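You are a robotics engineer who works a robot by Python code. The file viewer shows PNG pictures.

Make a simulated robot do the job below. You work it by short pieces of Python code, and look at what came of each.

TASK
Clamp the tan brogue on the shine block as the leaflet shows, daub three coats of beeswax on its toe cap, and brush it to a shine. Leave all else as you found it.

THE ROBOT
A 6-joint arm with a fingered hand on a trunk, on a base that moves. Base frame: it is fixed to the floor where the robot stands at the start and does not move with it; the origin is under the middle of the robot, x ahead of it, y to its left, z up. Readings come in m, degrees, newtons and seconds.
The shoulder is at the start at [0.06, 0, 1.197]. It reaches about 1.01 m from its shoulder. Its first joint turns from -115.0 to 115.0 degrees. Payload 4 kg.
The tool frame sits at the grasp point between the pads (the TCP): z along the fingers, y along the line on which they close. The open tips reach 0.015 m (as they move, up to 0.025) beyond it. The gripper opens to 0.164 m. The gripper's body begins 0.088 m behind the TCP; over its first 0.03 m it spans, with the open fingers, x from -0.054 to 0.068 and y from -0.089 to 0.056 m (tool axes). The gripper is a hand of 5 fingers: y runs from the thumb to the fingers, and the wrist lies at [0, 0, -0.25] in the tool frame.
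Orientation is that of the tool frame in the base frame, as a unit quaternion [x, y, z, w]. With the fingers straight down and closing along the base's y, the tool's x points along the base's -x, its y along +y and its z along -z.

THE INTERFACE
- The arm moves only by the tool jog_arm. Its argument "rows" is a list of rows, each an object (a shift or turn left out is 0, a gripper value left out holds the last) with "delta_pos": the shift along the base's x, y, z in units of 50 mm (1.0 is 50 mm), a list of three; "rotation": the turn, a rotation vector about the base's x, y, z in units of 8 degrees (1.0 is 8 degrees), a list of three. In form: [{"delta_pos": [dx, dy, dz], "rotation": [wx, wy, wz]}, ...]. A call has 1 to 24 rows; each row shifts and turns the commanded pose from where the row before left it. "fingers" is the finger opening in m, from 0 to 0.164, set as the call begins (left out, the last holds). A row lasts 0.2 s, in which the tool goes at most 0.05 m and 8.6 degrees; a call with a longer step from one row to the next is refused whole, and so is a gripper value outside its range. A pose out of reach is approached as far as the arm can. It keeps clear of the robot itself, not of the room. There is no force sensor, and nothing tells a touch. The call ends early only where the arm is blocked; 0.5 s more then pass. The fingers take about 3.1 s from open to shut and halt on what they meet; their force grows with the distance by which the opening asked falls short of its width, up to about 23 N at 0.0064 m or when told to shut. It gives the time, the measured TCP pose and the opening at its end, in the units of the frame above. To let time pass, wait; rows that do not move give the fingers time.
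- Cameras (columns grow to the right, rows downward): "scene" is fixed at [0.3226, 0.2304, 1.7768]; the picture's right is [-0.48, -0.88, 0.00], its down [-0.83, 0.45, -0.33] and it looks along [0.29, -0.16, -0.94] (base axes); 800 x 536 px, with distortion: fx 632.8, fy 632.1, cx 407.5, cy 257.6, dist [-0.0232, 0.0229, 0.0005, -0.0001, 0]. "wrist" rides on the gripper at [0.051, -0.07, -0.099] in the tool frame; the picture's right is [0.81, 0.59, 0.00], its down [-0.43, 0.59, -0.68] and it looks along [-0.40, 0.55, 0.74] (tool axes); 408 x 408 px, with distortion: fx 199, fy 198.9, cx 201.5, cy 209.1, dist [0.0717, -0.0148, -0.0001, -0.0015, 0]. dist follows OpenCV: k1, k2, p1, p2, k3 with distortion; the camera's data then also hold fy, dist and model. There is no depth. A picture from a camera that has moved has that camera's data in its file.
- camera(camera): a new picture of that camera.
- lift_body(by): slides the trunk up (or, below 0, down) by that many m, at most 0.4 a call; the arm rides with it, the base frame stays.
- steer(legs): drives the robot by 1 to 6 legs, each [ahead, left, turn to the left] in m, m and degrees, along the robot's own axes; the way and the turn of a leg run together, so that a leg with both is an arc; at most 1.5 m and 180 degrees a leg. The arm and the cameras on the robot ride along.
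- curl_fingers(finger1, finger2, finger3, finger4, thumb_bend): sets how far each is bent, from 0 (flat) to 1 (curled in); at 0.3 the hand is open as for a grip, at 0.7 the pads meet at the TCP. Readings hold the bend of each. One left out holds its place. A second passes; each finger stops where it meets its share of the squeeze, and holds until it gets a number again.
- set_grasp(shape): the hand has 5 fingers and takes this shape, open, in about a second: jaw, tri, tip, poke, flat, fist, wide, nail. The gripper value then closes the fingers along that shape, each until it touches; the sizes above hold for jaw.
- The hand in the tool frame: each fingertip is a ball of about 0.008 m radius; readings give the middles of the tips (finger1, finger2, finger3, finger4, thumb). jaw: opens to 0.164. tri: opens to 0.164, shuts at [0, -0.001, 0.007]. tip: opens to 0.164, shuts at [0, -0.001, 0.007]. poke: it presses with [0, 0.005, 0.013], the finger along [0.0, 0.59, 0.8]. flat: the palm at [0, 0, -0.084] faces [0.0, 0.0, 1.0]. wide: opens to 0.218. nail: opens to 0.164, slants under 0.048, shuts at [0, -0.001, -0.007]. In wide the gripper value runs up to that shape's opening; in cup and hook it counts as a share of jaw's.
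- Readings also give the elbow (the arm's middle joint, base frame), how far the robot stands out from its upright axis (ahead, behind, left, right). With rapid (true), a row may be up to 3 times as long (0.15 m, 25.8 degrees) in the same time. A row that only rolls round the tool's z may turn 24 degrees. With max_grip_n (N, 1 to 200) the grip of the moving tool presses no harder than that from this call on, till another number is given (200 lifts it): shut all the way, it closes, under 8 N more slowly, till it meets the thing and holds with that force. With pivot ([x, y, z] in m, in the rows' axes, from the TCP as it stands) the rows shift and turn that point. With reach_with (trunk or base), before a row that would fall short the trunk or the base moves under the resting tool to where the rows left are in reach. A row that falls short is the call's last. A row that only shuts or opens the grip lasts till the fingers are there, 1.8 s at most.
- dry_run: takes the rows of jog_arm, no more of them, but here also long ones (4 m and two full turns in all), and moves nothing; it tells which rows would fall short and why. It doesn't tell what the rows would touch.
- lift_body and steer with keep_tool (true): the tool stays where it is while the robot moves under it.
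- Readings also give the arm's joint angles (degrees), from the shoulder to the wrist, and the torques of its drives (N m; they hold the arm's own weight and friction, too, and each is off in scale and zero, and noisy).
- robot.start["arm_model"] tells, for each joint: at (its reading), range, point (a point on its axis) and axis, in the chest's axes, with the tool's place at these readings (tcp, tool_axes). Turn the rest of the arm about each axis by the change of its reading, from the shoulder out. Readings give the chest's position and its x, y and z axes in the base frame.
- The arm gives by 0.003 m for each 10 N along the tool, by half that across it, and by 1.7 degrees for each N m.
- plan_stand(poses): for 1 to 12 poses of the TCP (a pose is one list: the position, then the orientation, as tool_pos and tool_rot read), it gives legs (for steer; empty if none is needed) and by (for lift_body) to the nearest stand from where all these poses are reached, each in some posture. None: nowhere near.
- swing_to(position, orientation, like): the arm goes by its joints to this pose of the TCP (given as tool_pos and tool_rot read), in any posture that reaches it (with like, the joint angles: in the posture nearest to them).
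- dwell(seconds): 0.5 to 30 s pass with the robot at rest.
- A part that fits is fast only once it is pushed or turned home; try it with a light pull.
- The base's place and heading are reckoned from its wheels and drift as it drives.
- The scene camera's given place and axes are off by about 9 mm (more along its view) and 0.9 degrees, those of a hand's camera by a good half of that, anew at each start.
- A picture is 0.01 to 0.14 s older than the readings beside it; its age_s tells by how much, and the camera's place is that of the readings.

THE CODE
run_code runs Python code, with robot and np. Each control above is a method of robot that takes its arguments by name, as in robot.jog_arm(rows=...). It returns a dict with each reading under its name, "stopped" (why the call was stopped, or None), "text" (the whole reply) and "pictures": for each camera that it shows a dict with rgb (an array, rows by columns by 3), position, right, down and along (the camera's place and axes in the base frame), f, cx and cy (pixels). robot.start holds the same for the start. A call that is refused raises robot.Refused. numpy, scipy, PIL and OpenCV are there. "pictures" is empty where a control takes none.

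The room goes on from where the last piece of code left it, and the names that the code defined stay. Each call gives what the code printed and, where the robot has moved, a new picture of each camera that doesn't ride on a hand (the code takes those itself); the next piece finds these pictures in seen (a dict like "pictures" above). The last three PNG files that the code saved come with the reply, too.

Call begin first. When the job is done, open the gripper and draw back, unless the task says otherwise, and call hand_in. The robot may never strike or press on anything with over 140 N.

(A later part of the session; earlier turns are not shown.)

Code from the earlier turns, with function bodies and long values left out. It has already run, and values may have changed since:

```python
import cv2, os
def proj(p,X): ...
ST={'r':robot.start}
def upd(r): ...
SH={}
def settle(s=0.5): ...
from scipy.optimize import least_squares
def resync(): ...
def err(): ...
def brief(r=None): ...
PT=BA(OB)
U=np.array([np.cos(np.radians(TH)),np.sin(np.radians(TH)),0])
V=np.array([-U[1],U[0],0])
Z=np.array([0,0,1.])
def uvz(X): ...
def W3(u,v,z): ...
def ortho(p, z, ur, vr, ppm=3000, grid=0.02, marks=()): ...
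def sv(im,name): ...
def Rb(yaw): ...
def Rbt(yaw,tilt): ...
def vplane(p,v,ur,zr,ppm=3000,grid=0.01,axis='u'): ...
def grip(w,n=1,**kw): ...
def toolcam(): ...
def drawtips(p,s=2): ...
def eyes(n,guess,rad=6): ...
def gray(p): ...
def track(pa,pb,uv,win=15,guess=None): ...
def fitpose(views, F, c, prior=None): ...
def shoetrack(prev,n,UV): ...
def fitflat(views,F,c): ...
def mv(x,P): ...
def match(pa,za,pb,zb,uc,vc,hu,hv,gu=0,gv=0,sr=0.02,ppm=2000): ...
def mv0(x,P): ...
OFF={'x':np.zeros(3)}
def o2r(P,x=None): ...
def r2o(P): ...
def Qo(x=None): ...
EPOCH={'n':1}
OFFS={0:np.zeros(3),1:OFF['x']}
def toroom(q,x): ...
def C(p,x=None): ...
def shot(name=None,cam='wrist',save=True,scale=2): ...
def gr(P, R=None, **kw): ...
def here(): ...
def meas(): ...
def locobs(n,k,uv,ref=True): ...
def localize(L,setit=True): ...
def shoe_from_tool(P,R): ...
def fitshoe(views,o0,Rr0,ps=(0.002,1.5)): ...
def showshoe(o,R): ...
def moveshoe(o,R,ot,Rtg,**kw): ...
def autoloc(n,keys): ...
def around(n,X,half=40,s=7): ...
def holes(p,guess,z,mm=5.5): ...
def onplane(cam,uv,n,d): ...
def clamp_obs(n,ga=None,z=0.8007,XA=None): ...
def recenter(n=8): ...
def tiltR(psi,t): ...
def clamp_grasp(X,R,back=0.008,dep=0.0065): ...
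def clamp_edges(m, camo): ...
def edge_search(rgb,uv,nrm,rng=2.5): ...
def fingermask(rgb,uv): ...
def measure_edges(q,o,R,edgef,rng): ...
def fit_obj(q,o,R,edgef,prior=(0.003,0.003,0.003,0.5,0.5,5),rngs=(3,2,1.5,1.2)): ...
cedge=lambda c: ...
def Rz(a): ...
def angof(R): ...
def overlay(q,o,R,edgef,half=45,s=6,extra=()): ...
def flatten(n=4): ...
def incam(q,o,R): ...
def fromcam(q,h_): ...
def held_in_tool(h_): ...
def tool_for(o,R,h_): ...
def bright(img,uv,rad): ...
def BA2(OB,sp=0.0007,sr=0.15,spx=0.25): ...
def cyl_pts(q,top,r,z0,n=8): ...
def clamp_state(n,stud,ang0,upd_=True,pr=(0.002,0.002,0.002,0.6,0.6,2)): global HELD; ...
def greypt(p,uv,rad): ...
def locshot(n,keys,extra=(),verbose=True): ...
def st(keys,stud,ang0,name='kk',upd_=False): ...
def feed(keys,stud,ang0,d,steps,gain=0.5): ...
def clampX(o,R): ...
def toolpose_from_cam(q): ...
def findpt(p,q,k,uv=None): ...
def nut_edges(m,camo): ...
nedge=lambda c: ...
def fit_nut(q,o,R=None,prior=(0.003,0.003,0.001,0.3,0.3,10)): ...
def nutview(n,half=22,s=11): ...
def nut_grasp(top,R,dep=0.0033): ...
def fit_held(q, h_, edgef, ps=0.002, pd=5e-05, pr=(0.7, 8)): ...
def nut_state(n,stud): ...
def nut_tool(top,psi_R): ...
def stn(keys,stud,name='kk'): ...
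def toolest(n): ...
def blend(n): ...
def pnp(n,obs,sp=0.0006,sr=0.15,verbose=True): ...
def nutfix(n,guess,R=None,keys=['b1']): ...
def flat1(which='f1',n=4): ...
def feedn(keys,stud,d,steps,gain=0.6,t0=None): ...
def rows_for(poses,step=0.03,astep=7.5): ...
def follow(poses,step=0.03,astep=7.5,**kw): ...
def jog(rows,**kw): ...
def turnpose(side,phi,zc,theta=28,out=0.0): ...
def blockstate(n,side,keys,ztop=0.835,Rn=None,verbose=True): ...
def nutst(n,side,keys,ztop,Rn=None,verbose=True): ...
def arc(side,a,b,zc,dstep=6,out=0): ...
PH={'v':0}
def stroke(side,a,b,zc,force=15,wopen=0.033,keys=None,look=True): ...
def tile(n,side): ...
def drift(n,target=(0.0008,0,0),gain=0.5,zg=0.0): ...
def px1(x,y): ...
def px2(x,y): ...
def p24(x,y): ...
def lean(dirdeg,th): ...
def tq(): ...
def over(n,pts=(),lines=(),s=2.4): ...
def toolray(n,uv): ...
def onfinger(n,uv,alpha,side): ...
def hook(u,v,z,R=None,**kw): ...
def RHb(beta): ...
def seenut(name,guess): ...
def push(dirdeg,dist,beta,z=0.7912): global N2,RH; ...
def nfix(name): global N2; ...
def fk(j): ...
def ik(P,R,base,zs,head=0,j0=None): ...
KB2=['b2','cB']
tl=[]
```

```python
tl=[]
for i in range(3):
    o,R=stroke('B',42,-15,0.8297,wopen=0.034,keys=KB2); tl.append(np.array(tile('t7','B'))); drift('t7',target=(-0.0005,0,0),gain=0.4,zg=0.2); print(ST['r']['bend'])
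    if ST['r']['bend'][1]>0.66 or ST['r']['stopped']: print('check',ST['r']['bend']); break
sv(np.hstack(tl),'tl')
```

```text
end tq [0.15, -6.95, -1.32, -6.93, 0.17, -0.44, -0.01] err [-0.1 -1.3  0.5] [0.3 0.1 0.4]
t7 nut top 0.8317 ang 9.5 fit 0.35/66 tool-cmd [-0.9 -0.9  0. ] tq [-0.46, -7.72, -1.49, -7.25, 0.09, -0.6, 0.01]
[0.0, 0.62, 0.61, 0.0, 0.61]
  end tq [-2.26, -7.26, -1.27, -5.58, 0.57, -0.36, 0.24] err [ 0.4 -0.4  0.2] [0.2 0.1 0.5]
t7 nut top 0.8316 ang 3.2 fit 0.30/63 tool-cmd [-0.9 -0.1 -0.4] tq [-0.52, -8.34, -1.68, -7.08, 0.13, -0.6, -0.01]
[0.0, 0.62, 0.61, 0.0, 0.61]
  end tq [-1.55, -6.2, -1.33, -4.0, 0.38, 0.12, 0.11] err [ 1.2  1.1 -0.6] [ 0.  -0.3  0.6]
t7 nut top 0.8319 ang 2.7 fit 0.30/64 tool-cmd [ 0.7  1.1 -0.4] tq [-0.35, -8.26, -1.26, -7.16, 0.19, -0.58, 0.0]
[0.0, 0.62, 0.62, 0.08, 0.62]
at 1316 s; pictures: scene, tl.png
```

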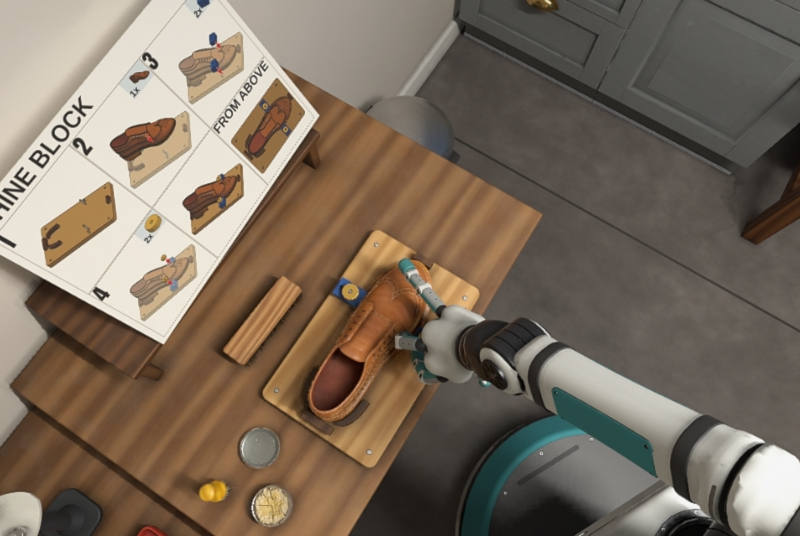

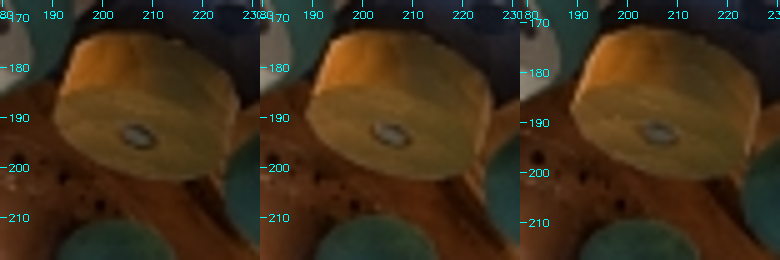

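```python
tl=[]
for f,a,b in [(19,35,-8),(19,35,-5),(21,35,-8),(21,42,0)]:
    o,R=stroke('B',a,b,0.8295,force=f,wopen=0.036,keys=KB2); tl.append(np.array(tile('t7','B'))); drift('t7',target=(-0.0005,0,0),gain=0.4,zg=0.2); print(ST['r']['bend'])
    if ST['r']['bend'][1]>0.66 or ST['r']['stopped']: print('check',ST['r']['bend']); break
sv(np.hstack(tl),'tl')
```

```text
end tq [-2.4, -7.3, -1.75, -5.8, 0.43, -0.02, 0.14] err [ 0.6 -0.9  0.7] [ 0.3 -0.2  0. ]
t7 nut top 0.8319 ang 10.8 fit 0.29/61 tool-cmd [-1.4  0.4 -0.3] tq [-0.41, -8.17, -1.25, -7.14, 0.19, -0.6, 0.04]
[0.0, 0.61, 0.61, 0.0, 0.62]
  end tq [-2.02, -7.53, -1.36, -3.87, 0.56, 0.41, 0.44] err [ 1.2 -0.3  1.4] [ 0.3 -0.   0.8]
t7 nut top 0.8314 ang 2.6 fit 0.29/64 tool-cmd [-0.2  0.4  0. ] tq [-0.51, -8.24, -1.27, -7.12, 0.2, -0.59, -0.02]
[0.0, 0.61, 0.61, 0.0, 0.61]
  end tq [-2.59, -7.56, -1.2, -5.19, 0.6, -0.08, 0.34] err [ 2.3 -0.2  2.1] [ 0.1 -0.2  0.8]
t7 nut top 0.8312 ang 3.9 fit 0.28/65 tool-cmd [-0.4 -0.1  0. ] tq [-0.86, -7.89, -1.58, -7.17, 0.15, -0.6, -0.01]
[0.0, 0.61, 0.61, 0.0, 0.61]
  end tq [-1.25, -8.07, -1.55, -5.68, 0.46, 0.05, 0.2] err [ 0.5  0.1 -0.7] [ 0.2 -0.   0.8]
t7 nut top 0.8317 ang 1.5 fit 0.31/64 tool-cmd [-0.4  0.2  0.4] tq [-0.67, -7.92, -1.5, -7.28, 0.21, -0.58, -0.08]
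[0.0, 0.62, 0.61, 0.0, 0.61]
at 1347 s; pictures: scene, tl.png
```

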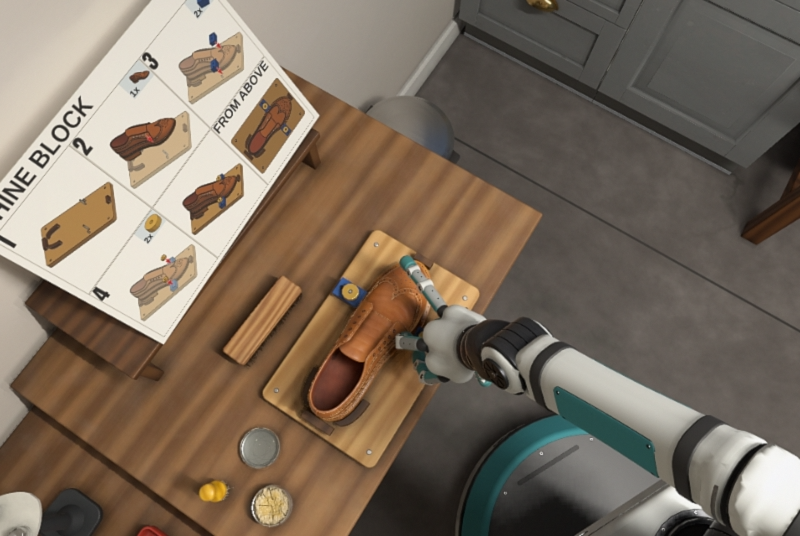

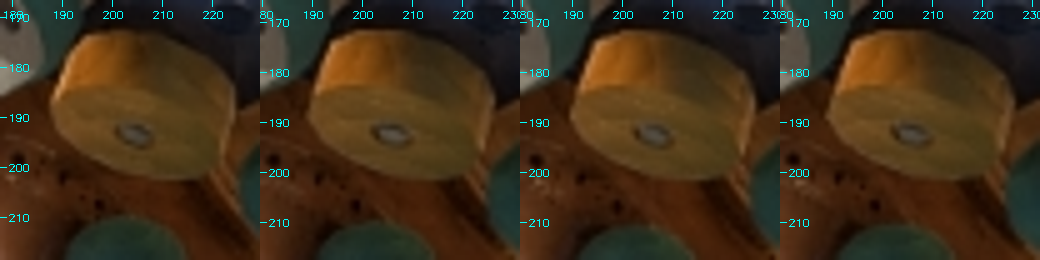

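```python
tl=[]
for f,a,b in [(21,35,-12),(21,30,-15)]:
    o,R=stroke('B',a,b,0.8293,force=f,wopen=0.036,keys=KB2); tl.append(np.array(tile('t7','B'))); drift('t7',target=(-0.0005,0,0),gain=0.4,zg=0.2); print(ST['r']['bend'])
    if ST['r']['bend'][1]>0.66 or ST['r']['stopped']: print('check',ST['r']['bend']); break
gr(*turnpose('B',0,0.8305,out=0.03),step=0.012); P,R=here(); gr(P+W3(0,0,0.05),R)
grip(0.09); gr(W3(0.50,-0.10,0.99),Rb(0)); brief(); shot('z1',save=False); locshot('z1',['b1','b2','b3','cA','cB'])
sv(np.hstack(tl),'tl'); sv(over('z1'),'w')
```

```text
end tq [-2.4, -6.55, -1.59, -3.48, 1.17, 0.2, 0.06] err [ 1.5 -0.1  2.4] [-0.  -0.2  0.7]
t7 nut top 0.8316 ang 3.4 fit 0.26/66 tool-cmd [0.2 0.4 0.9] tq [-0.64, -7.82, -1.31, -8.28, 0.18, -0.87, 0.05]
[0.0, 0.61, 0.61, 0.0, 0.61]
  end tq [-2.47, -8.53, -1.27, -11.14, 0.24, -1.87, 0.01] err [-4.7 -1.2 -0.3] [-0.3  0.2  0.3]
t7 nut top 0.8316 ang 7.1 fit 0.34/65 tool-cmd [-1.  -0.1 -0.5] tq [-0.58, -7.73, -1.66, -6.84, 0.17, -0.6, 0.01]
[0.0, 0.61, 0.61, 0.0, 0.61]
t 1368.9 pos [0.485  0.148  0.9889] yaw 28.7 err [-1.8 -1.4 -1.1] [-0.1 -0.   0.2] w 0.089 j [-22.7, 11.5, 0.0, 91.6, -0.1, 76.8, -95.5] 
 lost b2
 lost cA
 pnp [0.2 0.9 0.5] [ 0.06  0.1  -0.06] res [0.12 0.07 0.38]
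at 1369 s; pictures: scene, tl.png, w.png
```

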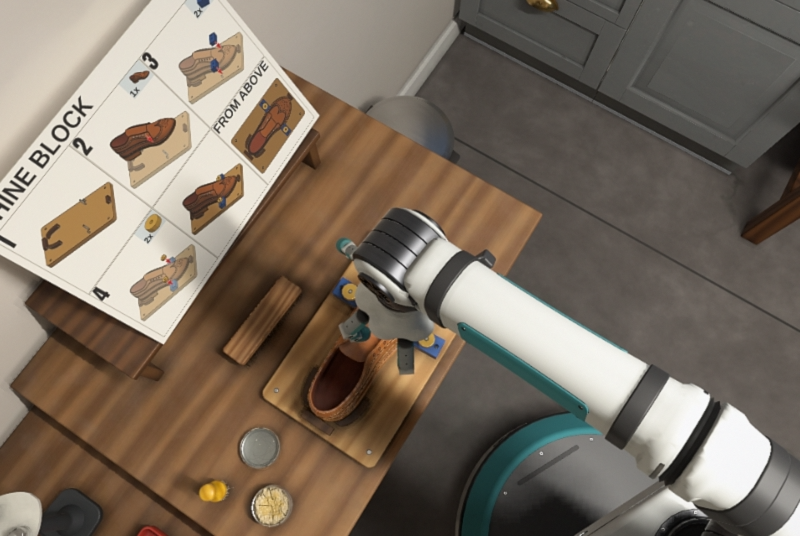

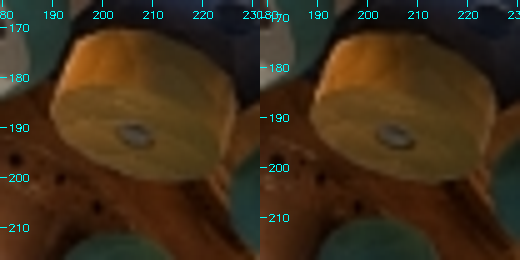

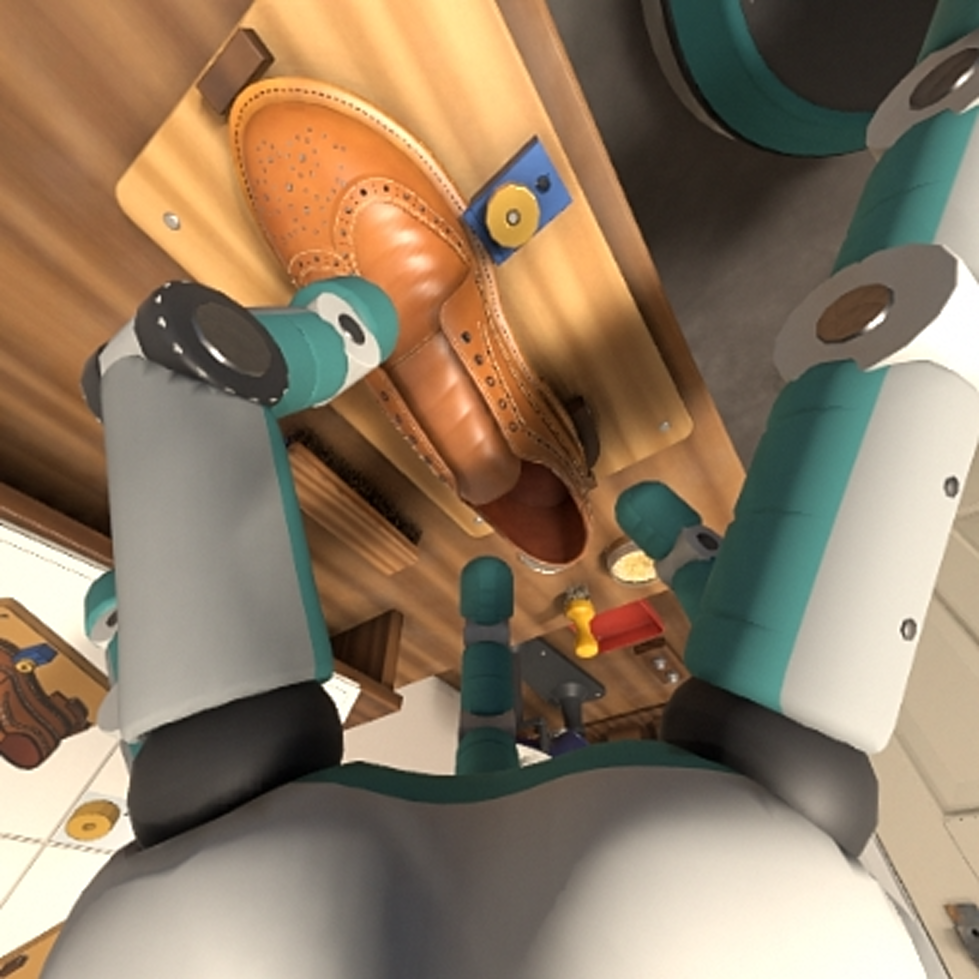

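```python
def topang(name,side='B'):
    shot(name,save=False); q=locshot(name,['b1','b2','b3','cB'],verbose=False); res=[]
    for a in range(0,30,5):
        o,R,e,m=fit_obj(q,np.r_[PT['stud'+side][:2],0.8316],Rz(a),nedge,prior=(0.0003,0.0003,0.002,0.3,0.3,15),rngs=(2.5,2,1.5,1.2,1.2,1.2)); res.append((round(angof(R)%30,1),round(e,2),round(o[2],4)))
    print(name,[tuple(map(float,r)) for r in res]); s=uvz(PT['stud'+side])
    return ortho(q,0.8316,(s[0]-0.02,s[0]+0.02),(s[1]-0.02,s[1]+0.02),10000,None)
resync()
PV=W3(0.48,-0.125,0.915)
gr(PV,Rb(0),step=0.025); i1=topang('z2')
grip(0.036); P,R=turnpose('B',0,0.8295,out=0.03); gr(P+W3(0,0,0.03),R,step=0.015,astep=5); gr(*turnpose('B',0,0.8295,out=0.012),step=0.01); shot('t7',save=False); nutst('t7','B',KB2,0.8316); drift('t7',target=(-0.0005,0,0),gain=0.9,zg=0.8)
gr(*turnpose('B',0,0.8295),step=0.005); PH['v']=0
stroke('B',25,0,0.8295,force=20,wopen=0.036,keys=KB2)
gr(*turnpose('B',0,0.8305,out=0.03),step=0.012); P,R=here(); gr(P+W3(0,0,0.04),R); grip(0.09); gr(PV,Rb(0),step=0.02,astep=5); i2=topang('z3')
sv(np.hstack([i1,i2]),'o')
```

```text
z2 [(2.6, 0.17, 0.8311), (2.8, 0.18, 0.8311), (2.9, 0.18, 0.8312), (3.4, 0.16, 0.8312), (2.4, 0.17, 0.8311), (2.6, 0.18, 0.8311)]
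t7 nut top 0.8316 ang 12.1 fit 0.23/60 tool-cmd [0.2 0.6 0.6] tq [-0.68, -7.89, -1.52, -7.28, 0.2, -0.55, -0.03]
  end tq [-0.62, -7.06, -1.41, -4.21, 0.38, 0.25, 0.19] err [2.8 1.9 1.7] [ 0.3 -0.1  0.6]
t7 nut top 0.8315 ang 3.0 fit 0.26/65 tool-cmd [ 0.7  0.5 -0.2] tq [-0.6, -8.07, -1.46, -7.13, 0.24, -0.62, -0.04]
z3 [(3.2, 0.14, 0.8319), (3.4, 0.14, 0.8319), (3.5, 0.16, 0.8318), (10.3, 0.14, 0.8322), (3.3, 0.15, 0.8319), (3.1, 0.14, 0.8318)]
at 1391 s; pictures: scene, o.png
```

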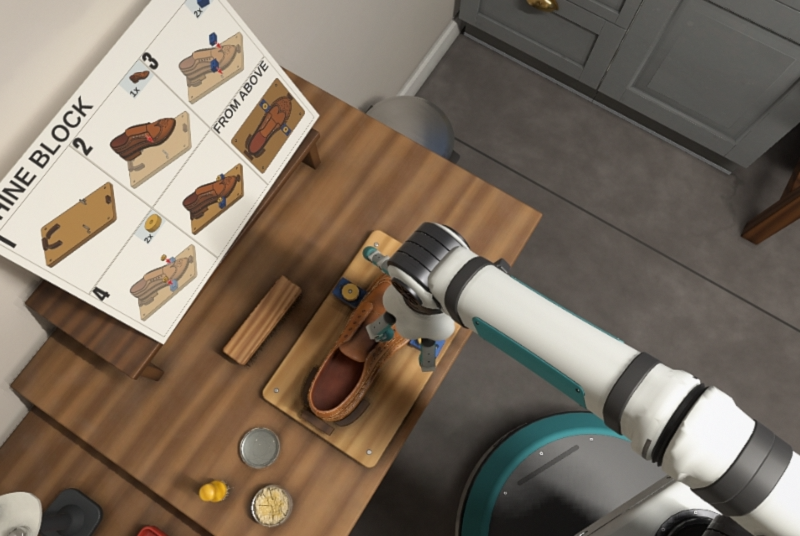

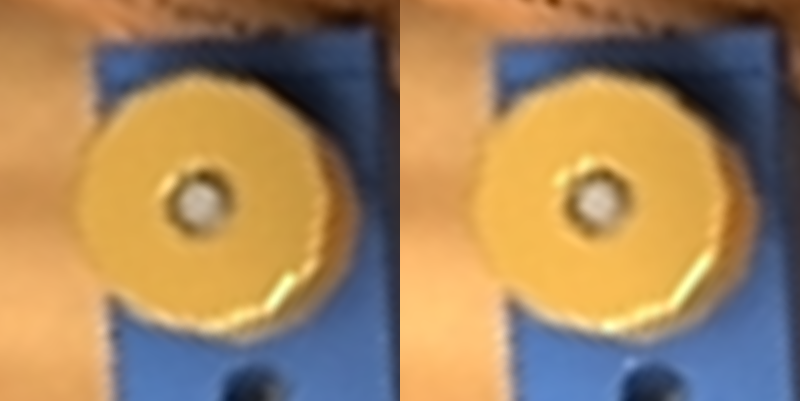

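```python
tests={'toe':(W3(0.54,-0.18,0.87),Rb(0)),'toe near':(W3(0.50,-0.18,0.86),lean(180,30)*Rb(0)),'toe far':(W3(0.58,-0.18,0.86),lean(0,30)*Rb(0)),'toe tip':(W3(0.54,-0.22,0.86),lean(-90,30)*Rb(0)),
'tin':(W3(0.528,0.205,0.82),Rb(20)),'dauber':(W3(0.609,0.232,0.81),Rb(30)),'dauber up':(W3(0.609,0.232,0.95),Rb(30)),'carry':(W3(0.55,0,0.97),Rb(10)),'brush':(W3(0.705,-0.02,0.815),Rb(-90)),'brush up':(W3(0.68,-0.02,0.96),Rb(-90))}
for base,zs in [((0.03,0.0),1.05),((0.0,0.0),1.05),((0.0,0.0),1.10),((-0.07,-0.03),1.10)]:
    print(base,zs)
    for k,(P,R) in tests.items():
        j,e=ik(P,R,base,zs); print('  ',k,np.round(j[[0,1,3,4,5,6]]).astype(int).tolist(),'' if e<1e-4 else 'X')
```

```text
(0.03, 0.0) 1.05
   toe [-10, 21, 112, 0, 47, -108] 
   toe near [-1, 7, 141, 68, 14, -182] 
   toe far [-15, 46, 77, -7, 86, -102] 
   toe tip [6, 35, 98, 26, 68, -139] 
   tin [-56, 28, 109, 0, 42, -83] 
   dauber [-55, 40, 91, 0, 49, -94] 
   dauber up [-55, 29, 86, 0, 64, -94] 
   carry [-32, 10, 110, 0, 60, -97] 
   brush [-29, 45, 82, 0, 53, 1] 
   brush up [-29, 30, 83, 0, 67, 1] 
(0.0, 0.0) 1.05
   toe [-11, 24, 107, 0, 49, -107] 
   toe near [-3, 10, 136, 64, 14, -175] 
   toe far [-15, 51, 68, -7, 90, -101] 
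   toe tip [5, 38, 92, 27, 70, -137] 
   tin [-54, 32, 104, 0, 45, -84] 
   dauber [-53, 44, 84, 0, 52, -95] 
   dauber up [-53, 34, 80, 0, 67, -95] 
   carry [-32, 15, 104, 0, 61, -97] 
   brush [-29, 49, 74, 0, 57, 1] 
   brush up [-29, 35, 75, 0, 69, 1] 
(0.0, 0.0) 1.1
   toe [-11, 29, 108, 0, 43, -107] 
   toe near [-3, 18, 136, -82, -12, -31] 
   toe far [-15, 56, 68, -7, 86, -101] 
   toe tip [5, 43, 92, 27, 65, -139] 
   tin [-54, 37, 104, 0, 39, -84] 
   dauber [-53, 49, 84, 0, 47, -95] 
   dauber up [-53, 37, 82, 0, 61, -95] 
   carry [-32, 18, 107, 0, 54, -97] 
   brush [-29, 54, 73, 0, 53, 1] 
   brush up [-29, 38, 78, 0, 64, 1] 
(-0.07, -0.03) 1.1
   toe [-16, 37, 95, 0, 48, -102] 
   toe near [-11, 24, 127, -96, -9, -9] 
   toe far [-19, 69, 43, -5, 98, -99] 
   toe tip [-1, 49, 81, 29, 68, -132] 
   tin [-54, 46, 86, 0, 47, -84] 
   dauber [-53, 61, 61, 0, 58, -95] 
   dauber up [-53, 50, 59, 0, 71, -95] 
   carry [-34, 29, 92, 0, 60, -94] 
   brush [-31, 68, 47, 0, 65, 3] 
   brush up [-32, 52, 55, 0, 73, 3]
at 1391 s; pictures: none, as the robot has not moved
```

```python
gr(W3(0.43,-0.15,0.92),Rb(0))
r=upd(robot.lift_body(by=0.10)); settle(); resync()
r=upd(robot.steer(legs=[[0.078,0.070,0]])); print(r['stopped'],r['robot x, y, heading'])
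EPOCH['n']=4; OFF['x']=OFF['x'].copy(); OFFS[4]=OFF['x']; settle(); resync(); print(ST['r']['chest position'],uvz(meas()[0]))
grip(0.13)
KA=['b1','b2','b3','b4','cA','cB']
views=[('T1',W3(0.54,-0.13,0.96),Rb(36)),('T2',W3(0.565,-0.15,0.93),Rb(0)),('T3',W3(0.56,-0.19,0.93),Rb(-54)),('T4',W3(0.54,-0.21,0.94),Rb(-110)),('T5',W3(0.52,-0.20,0.95),Rb(-170))]
for n,P,R in views:
    gr(P,R,step=0.03); shot(n,save=False); print(n,ST['r']['joint angles'],err()[0].round(1))
sv(np.vstack([np.hstack([over(n,[PT[k] for k in KA],s=1.6) for n in ('T1','T2','T3')]),np.hstack([over(n,[PT[k] for k in KA],s=1.6) for n in ('T4','T5','z3')])]),'m')
```

```text
None [0.0298, 0.0232, 0.7]
[0.0314, 0.021, 1.0555] [ 0.5333 -0.1206  1.0186]
T1 [-14.4, 10.2, 0.0, 112.5, 0.2, 57.2, -139.3] [ 1.8  1.3 -0.5]
T2 [-13.0, 16.6, 0.0, 108.7, -0.1, 54.7, -104.7] [ 0.6  0.4 -0.2]
T3 [-8.3, 17.7, 0.0, 107.3, 0.3, 54.9, -55.6] [ 1.5  4.  -1.6]
T4 [-5.3, 15.1, 0.0, 109.0, -0.1, 56.0, -2.6] [ 0.5  0.9 -0.2]
T5 [-5.4, 11.4, 0.0, 112.3, -0.1, 56.5, 57.7] [1.9 1.4 0.4]
at 1414 s; pictures: scene, m.png
```

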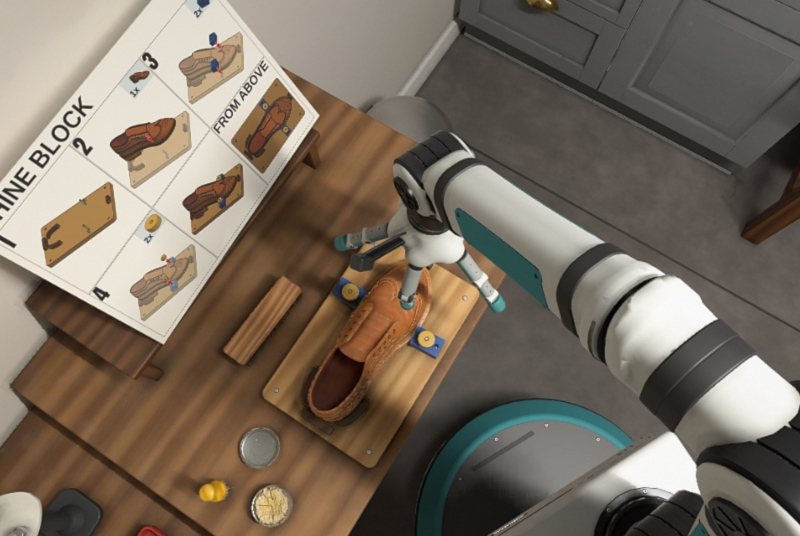

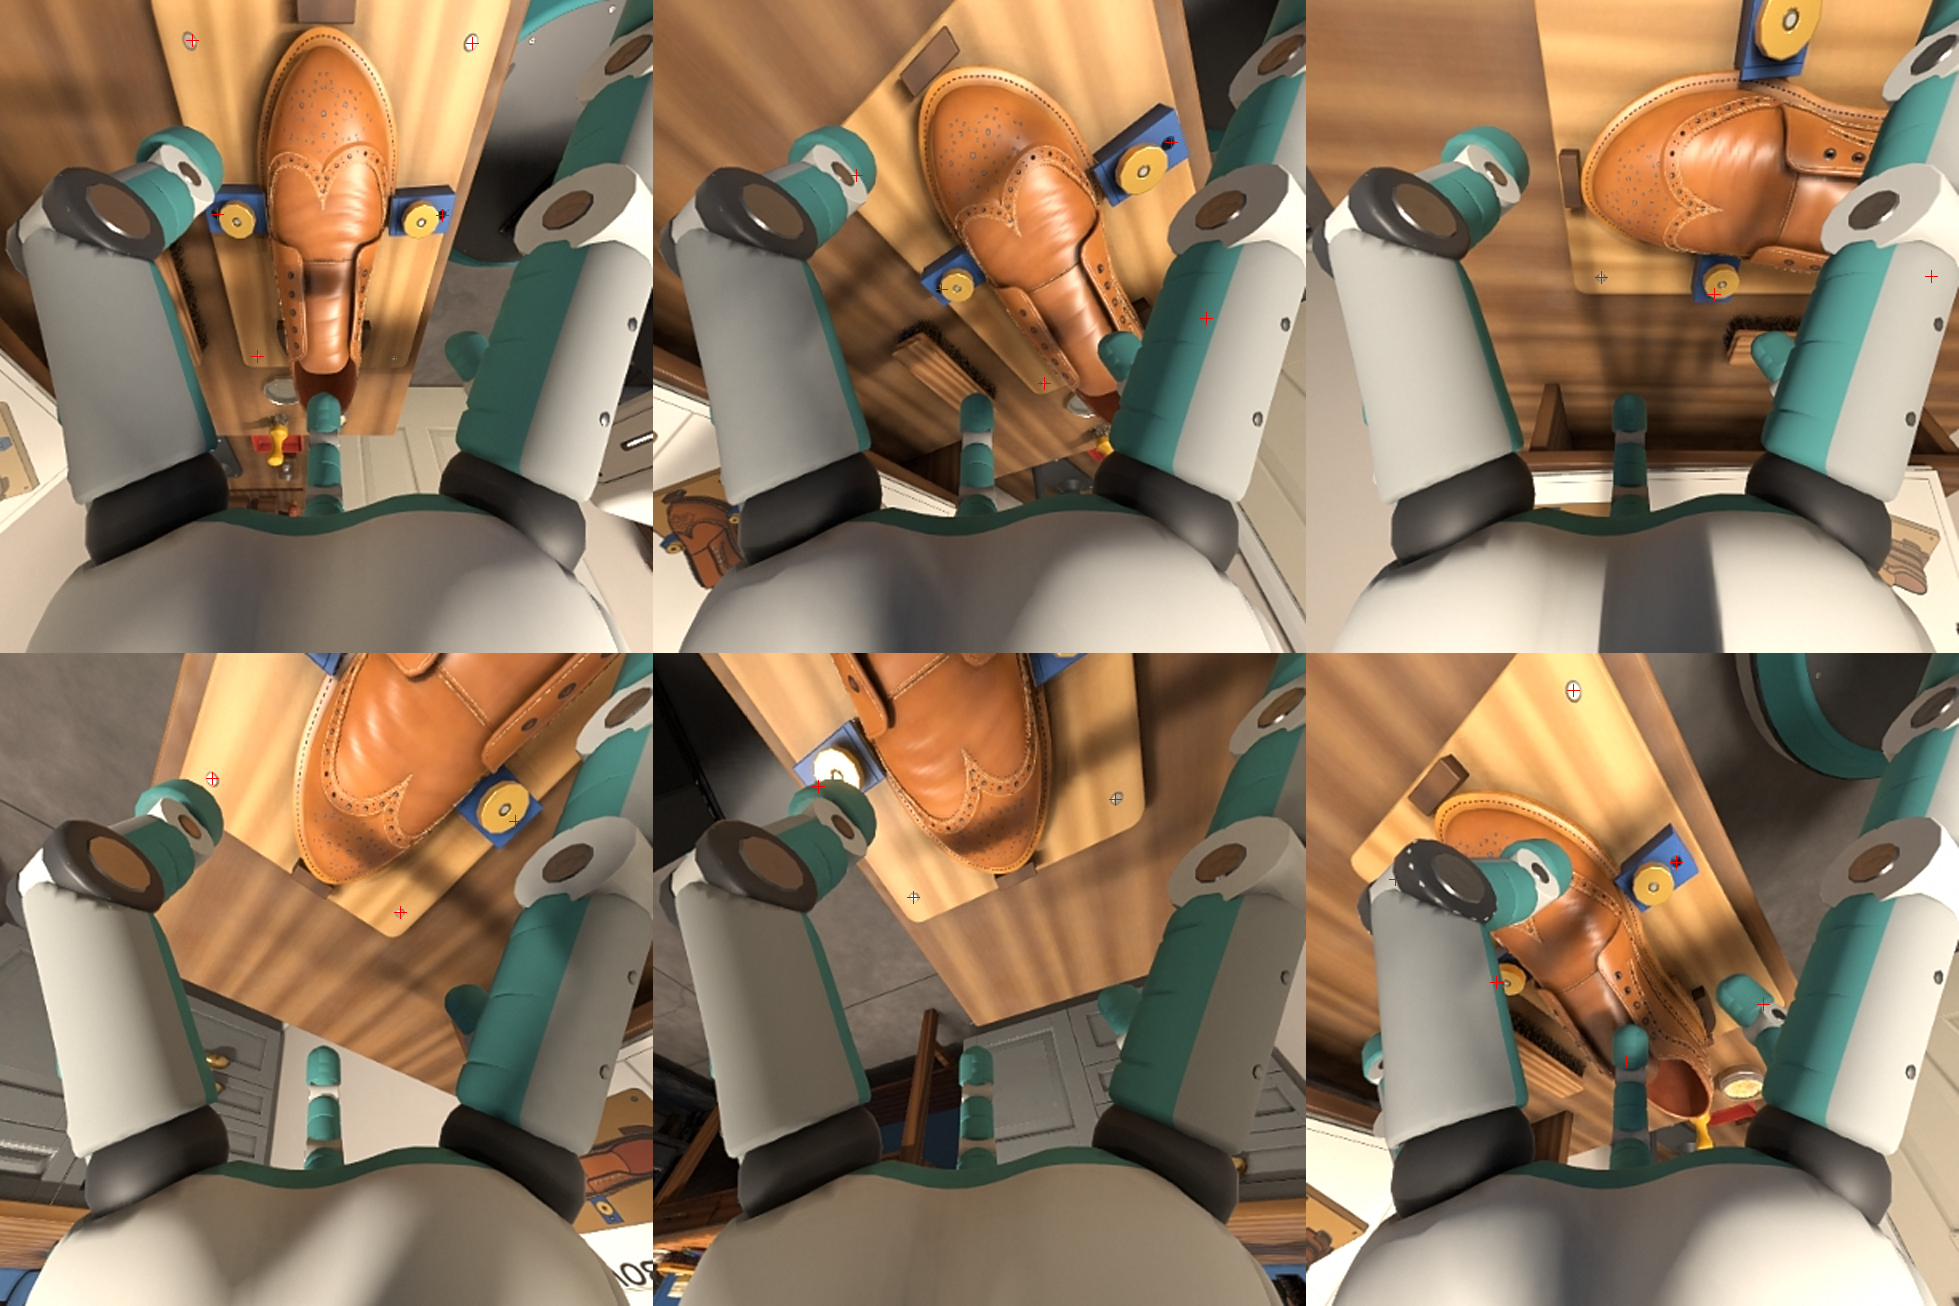

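```python
PT['sA']=np.r_[PT['studA'][:2],0.832]
L=autoloc('T1',['b1','b2','b3','b4'])+autoloc('T2',['b4'])+autoloc('T3',['b1'])+autoloc('T4',['b1','b2'])+autoloc('T5',['b1','b2']); localize(L)
from scipy.ndimage import gaussian_filter, map_coordinates, uniform_filter
def hp(n):
    im=SH[n]['rgb'].astype(np.float32); g=np.log(im[...,0]+10)  # red channel: holes are darker
    return gaussian_filter(g,0.5)-gaussian_filter(g,2.0)
names=['T1','T2','T3','T4','T5','z1']
H={n:hp(n) for n in names}; Q={n:C(n) for n in names}
us=np.arange(0.490,0.590,0.0005); vs=np.arange(-0.225,-0.125,0.0005); UU,VV=np.meshgrid(us,vs,indexing='ij')
def samp(n,Zs,img=None):
    X=UU[...,None]*U+VV[...,None]*V+Zs[...,None]*Z; p=proj(Q[n],X.reshape(-1,3)); return map_coordinates(H[n] if img is None else img,[p[:,1],p[:,0]],order=1,mode='nearest').reshape(UU.shape)
def base_surf(u,v):
    top=np.interp(v,[-0.222,-0.215,-0.205,-0.19,-0.17,-0.155,-0.137,-0.12],[0.815,0.826,0.835,0.841,0.846,0.849,0.852,0.856])
    return top-9*(u-0.54)**2
Z0=base_surf(UU,VV); dzs=np.arange(-0.012,0.0101,0.0005); S=[]
pairs=[('T1','T2'),('T2','T3'),('T1','T3'),('T3','T4'),('z1','T2'),('z1','T3'),('T4','T5')]
for dz in dzs:
    I={n:samp(n,Z0+dz) for n in names}; s=0
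    for a,b in pairs:
        s=s+gaussian_filter(I[a]*I[b],6)/np.sqrt((gaussian_filter(I[a]**2,6)+1e-4)*(gaussian_filter(I[b]**2,6)+1e-4))
    S.append(s/len(pairs))
S=np.array(S); ZB_=Z0+dzs[S.argmax(0)]; CF=S.max(0)
np.set_printoptions(linewidth=200)
print('v\\u',np.round(us[20:181:16]*1000).astype(int))
for j in range(10,200,10): print(int(round(vs[j]*1000)),' '.join(('%4.1f'%((ZB_[i,j]-0.8)*1000) if CF[i,j]>0.35 else '  . ') for i in range(20,181,16)))
```

```text
off [-0.1383  0.8703] -0.09202954606390036 sd [0.4291 0.4375] 0.09831357009234401 res [0.6, 0.6, 0.8, 0.1, 0.1, 0.1, 0.2, 0.1, 0.2, 0.2]
v\u [500 508 516 524 532 540 548 556 564 572 580]
-220   .    .   1.5  4.3 15.6 18.1 16.6 13.8  7.5  0.9 -8.3
-215   .    .  10.3 14.7 21.4 22.5 20.9 18.2 13.8  8.8 -0.4
-210   .    .  13.3 18.7 22.9 24.0 22.9 20.2 15.3 13.3  4.1
-205   .  13.8 17.8 21.2 26.9 33.5 29.4 22.7 17.8 16.3  9.1
-200   .    .  19.8 33.7 36.4 37.0 35.9 26.7 19.8 17.3 13.1
-195   .    .    .  37.2 38.4 39.0 38.4 35.2   .  21.3 16.1
-190   .    .  35.8 39.2 40.4 40.5 40.4 38.2   .  22.3 17.6
-185   .    .  37.1 40.4 41.7 41.7 41.7 39.4   .  23.5 18.3
-180   .    .  38.8 41.7 42.9 43.0 42.4 40.7   .  24.8 19.6
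-175   .    .  41.6 42.9 43.7 43.7 43.2 41.9 39.1 26.0 19.8
-170   .  38.8 42.8 44.7 45.9 45.0 44.4 44.7 41.8   .  21.6
-165 34.6 39.8 43.8 45.7 46.4 46.0 46.4 45.2 42.3 36.8   . 
-160 35.1 40.3 44.3 46.2 47.4 46.5 46.9 45.7 42.8 37.3   . 
-155 36.1 40.8   .    .  47.9 47.5 47.4 46.7 43.3   .    . 
-150 35.9 41.1   .    .  48.3 48.3 48.3   .    .    .    . 
-145 36.3 41.5   .    .    .  49.7 49.1   .    .  37.5 29.8
-140 36.6 41.8   .    .    .  51.0 50.4   .  45.8 37.3 30.6
-135 36.6 41.8   .    .    .  52.0   .    .  47.3 36.8 31.6
-130 36.2   .  51.0   .    .    .    .    .  53.5   .  31.2
at 1414 s; pictures: none, as the robot has not moved
```

```python
ims=[ortho(Q[n],0.8135,(0.485,0.595),(-0.235,-0.115),6000,0.01) for n in ('T1','T3')]
sv(np.hstack(ims),'o')
ok=(CF>0.42)&(ZB_>0.832)&(VV<-0.133)
def surf(u,v,p):
    uc,v0,L,H0,sl,W,pw,pl,pv,sk=p
    s=np.clip((v-v0)/L,1e-4,1); w=W*(1-(1-s)**pv)**(1/pv)
    s2=np.clip((v-v0)/0.045,1e-4,1); top=(H0+sl*(v+0.17))*(1-(1-s2)**pl)**(1/pl)
    x=np.clip(np.abs(u-uc-sk*(v+0.17))/w,0,0.9999); return 0.8135+top*(1-x**pw)**(1/pw)
p0=np.array([0.5385,-0.2135,0.085,0.032,0.16,0.045,2.4,2.2,2.0,0.0])
sg=np.array([0.005,0.002,0.01,0.01,0.1,0.003,1,1,0.3,0.05])
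f=lambda p: np.r_[(surf(UU[ok][::7],VV[ok][::7],p)-ZB_[ok][::7])/0.001,(p-p0)/sg*3]
o=least_squares(f,p0,x_scale=sg,loss='soft_l1',f_scale=0.5); SP=o.x; print(SP,np.median(np.abs(o.fun[:-10])))
ZS=surf(UU,VV,SP)
def tex(n,q=None):
    if q is not None: Q[n]=q
    elif n not in Q: Q[n]=C(n)
    im=np.dstack([samp(n,ZS,SH[n]['rgb'][...,c].astype(np.float32)) for c in range(3)])[::-1,::-1]
    return cv2.resize(np.clip(im,0,255).astype(np.uint8),None,fx=3,fy=3,interpolation=cv2.INTER_CUBIC)
def gridon(im):
    im=im.copy()
    for u in np.arange(0.49,0.59,0.01): y=int((us[-1]-u)*6000); cv2.line(im,(0,y),(8,y),(0,255,255),1); cv2.putText(im,'%d'%round(u*1000),(10,y+4),0,0.4,(0,255,255),1)
    for v in np.arange(-0.22,-0.125,0.01): x=int((vs[-1]-v)*6000); cv2.line(im,(x,0),(x,8),(0,255,255),1); cv2.putText(im,'%d'%round(v*1000),(x-15,20),0,0.4,(0,255,255),1)
    return im
sv(np.hstack([gridon(tex(n)) for n in ('T1','T2','T3')]),'tx')
for v in np.arange(-0.21,-0.13,0.01): print(round(v,3),np.round((surf(np.arange(0.50,0.581,0.008),v,SP)-0.8)*1000,1))
```

```text
[ 0.5378 -0.2137  0.0468  0.0317  0.1791  0.0451  2.2461  3.2135  1.4835 -0.0242] 0.3790095228820567
-0.21 [13.9 13.9 13.9 13.9 26.4 29.3 22.1 13.9 13.9 13.9 13.9]
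-0.2 [14.1 14.1 24.1 33.4 36.4 37.  35.7 31.2 14.1 14.1 14.1]
-0.19 [14.1 27.3 35.4 39.  40.6 40.8 40.1 37.7 32.7 14.1 14.1]
-0.18 [25.4 35.1 39.7 42.1 43.2 43.3 42.8 41.1 37.8 31.5 14.2]
-0.17 [32.3 38.7 42.2 44.2 45.1 45.2 44.7 43.3 40.5 35.7 25.5]
-0.16 [34.2 40.5 44.  46.  46.9 47.  46.5 44.9 42.1 37.1 26.8]
-0.15 [35.6 42.1 45.7 47.8 48.7 48.8 48.2 46.5 43.5 38.1 27. ]
-0.14 [37.  43.7 47.5 49.6 50.5 50.6 49.9 48.1 44.9 39.1 27. ]
at 1414 s; pictures: o.png, tx.png
```

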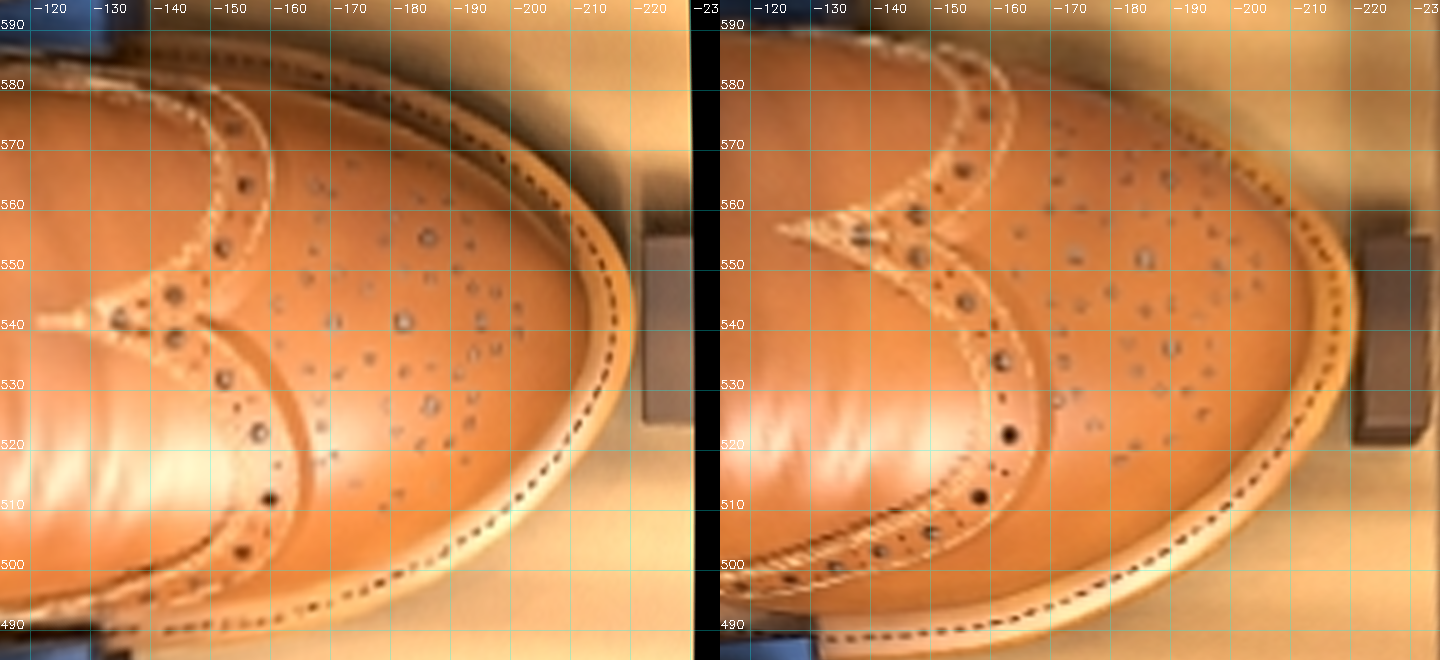

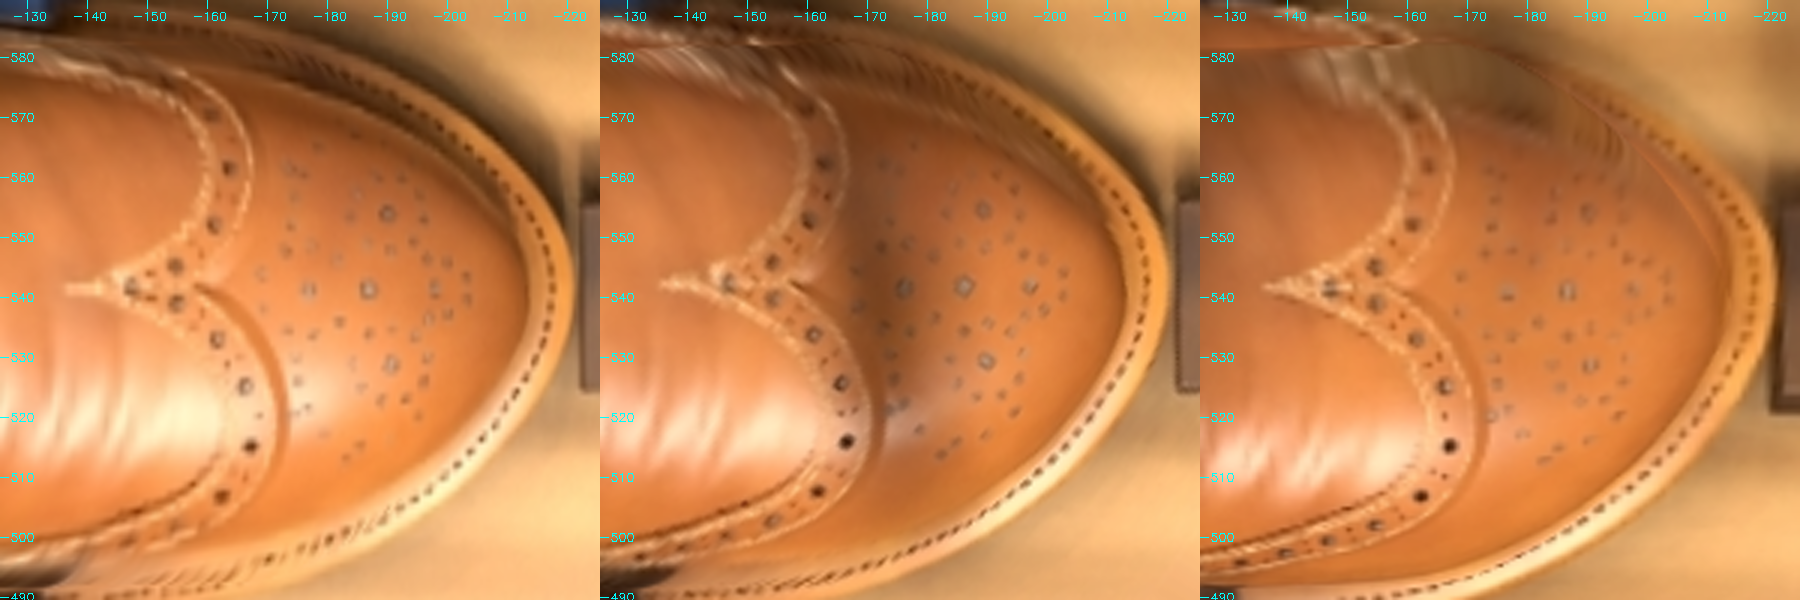

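```python
gr(W3(0.53,-0.15,0.97),Rb(-60)); gr(W3(0.54,-0.05,0.98),Rb(30)); 
views=[('D1',W3(0.56,0.17,0.95),Rbt(36,0)),('D2',W3(0.57,0.21,0.92),Rb(0)),('D3',W3(0.56,0.22,0.92),Rb(-60)),('D4',W3(0.575,0.22,0.94),Rb(-130))]
for n,P,R in views:
    gr(P,R,step=0.03); shot(n,save=False); print(n,ST['r']['joint angles'],err()[0].round(1))
sv(np.vstack([np.hstack([over(n,[PT[k] for k in KA]) for n in ('D1','D2')]),np.hstack([over(n,[PT[k] for k in KA]) for n in ('D3','D4')])]),'m')
```

```text
D1 [-50.1, 17.4, 0.0, 104.4, -0.1, 58.3, -103.8] [ 0.4 -0.4 -0.1]
D2 [-53.7, 23.3, 0.0, 100.8, -0.2, 55.7, -64.3] [ 1.1  0.8 -0.6]
D3 [-55.0, 22.8, 0.0, 101.4, 0.2, 56.0, -3.2] [ 0.4  0.9 -0.1]
D4 [-54.4, 23.2, 0.0, 97.6, -0.1, 59.4, 66.5] [ 0.8  0.1 -0.8]
Traceback (most recent call last):
  File "code160", line 5, in <module>
    sv(np.vstack([np.hstack([over(n,[PT[k] for k in KA]) for n in ('D1','D2')]),np.hstack([over(n,[PT[k] for k in KA]) for n in ('D3','D4')])]),'m')
                             ~~~~^^^^^^^^^^^^^^^^^^^^^^^
  File "code121", line 9, in over
    for X in pts: cv2.drawMarker(im,f(X),(255,0,0),cv2.MARKER_CROSS,13,1)
                  ~~~~~~~~~~~~~~^^^^^^^^^^^^^^^^^^^^^^^^^^^^^^^^^^^^^^^^^
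cv2.error: OpenCV(4.12.0) :-1: error: (-5:Bad argument) in function 'drawMarker'
> Overload resolution failed:
>  - Can't parse 'position'. Sequence item with index 1 has a wrong type
>  - Can't parse 'position'. Sequence item with index 1 has a wrong type
at 1431 s; pictures: scene
```

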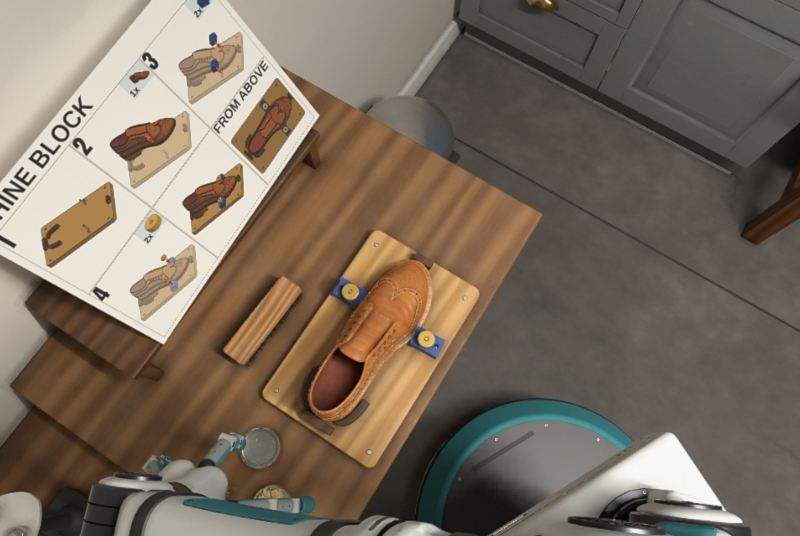

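```python
sv(np.vstack([np.hstack([over(n) for n in ('D1','D2')]),np.hstack([over(n) for n in ('D3','D4')])]),'m')
```

```text
at 1431 s; pictures: m.png
```

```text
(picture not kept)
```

```python
Dn=['D1','D2','D3','D4']; QD={n:C(n) for n in Dn}
def ncc(a,b): a=a-a.mean(); b=b-b.mean(); return (a*b).sum()/np.sqrt((a*a).sum()*(b*b).sum())
best=[]
for z in np.arange(0.785,0.803,0.001):
    I=[ortho(QD[n],z,(0.517,0.549),(0.191,0.223),2000,None)[...,1].astype(float) for n in Dn]; I=[gaussian_filter(i,1)-gaussian_filter(i,5) for i in I]
    best.append((round(z,3),round(np.mean([ncc(I[a],I[b]) for a in range(4) for b in range(a)]),2)))
print([(float(a),float(b)) for a,b in best]); zw=max(best,key=lambda t:t[1])[0]
sv(np.hstack([ortho(QD[n],zw,(0.495,0.570),(0.17,0.245),6000,0.01) for n in Dn]),'o')
def ymask(n):
    im=SH[n]['rgb'].astype(float); R_,G_,B_=im[...,0],im[...,1],im[...,2]
    return np.clip(((G_-B_)/(R_+1)-0.30)/0.2,0,1)
allv=Dn+['u3','L1','L2','y2','y1','T1']
Ms={n:ymask(n) for n in allv}; QA={n:C(n) for n in allv}
g=np.arange(-0.025,0.0251,0.0005); gu,gv=np.meshgrid(0.609+g,0.232+g,indexing='ij')
for z in np.arange(0.792,0.862,0.003):
    X=(gu[...,None]*U+gv[...,None]*V+z*Z).reshape(-1,3); m=np.ones(len(X))
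    for n in Dn+['L2','y2']:
        p=proj(QA[n],X); m=np.minimum(m,map_coordinates(Ms[n],[p[:,1],p[:,0]],order=1))
    m=(m>0.4).reshape(gu.shape)
    if m.sum(): print('%.3f r %.1f c %.4f %.4f'%(z,np.sqrt(m.sum()*0.25/np.pi),gu[m].mean(),gv[m].mean()))
a=vplane(QA['y2'],0.232,(0.57,0.65),(0.77,0.87),6000); b=vplane(QA['D3'],0.609,(0.19,0.27),(0.77,0.87),6000,axis='v'); c=vplane(QA['L2'],0.232,(0.57,0.65),(0.77,0.87),6000)
sv(np.hstack([a,b,c]),'v')
```

```text
[(0.785, 0.12), (0.786, 0.12), (0.787, 0.1), (0.788, 0.07), (0.789, 0.04), (0.79, 0.01), (0.791, -0.01), (0.792, 0.0), (0.793, 0.05), (0.794, 0.12), (0.795, 0.2), (0.796, 0.26), (0.797, 0.29), (0.798, 0.28), (0.799, 0.23), (0.8, 0.17), (0.801, 0.12), (0.802, 0.09), (0.803, 0.07)]
0.792 r 4.2 c 0.6087 0.2398
0.795 r 6.9 c 0.6076 0.2377
0.798 r 9.2 c 0.6072 0.2359
0.801 r 11.0 c 0.6075 0.2349
0.804 r 12.3 c 0.6080 0.2341
0.807 r 13.1 c 0.6086 0.2331
0.810 r 13.2 c 0.6091 0.2318
0.813 r 12.9 c 0.6092 0.2311
0.816 r 12.3 c 0.6095 0.2310
0.819 r 11.5 c 0.6093 0.2311
0.822 r 10.6 c 0.6093 0.2314
0.825 r 10.0 c 0.6094 0.2319
0.828 r 9.6 c 0.6096 0.2325
0.831 r 9.4 c 0.6098 0.2328
0.834 r 9.5 c 0.6100 0.2330
0.837 r 9.8 c 0.6099 0.2328
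0.840 r 10.1 c 0.6098 0.2326
0.843 r 10.5 c 0.6096 0.2324
0.846 r 10.6 c 0.6093 0.2321
0.849 r 10.0 c 0.6091 0.2313
0.852 r 8.8 c 0.6087 0.2303
0.855 r 7.3 c 0.6083 0.2294
0.858 r 5.3 c 0.6078 0.2284
0.861 r 0.9 c 0.6058 0.2252
at 1431 s; pictures: o.png, v.png
```

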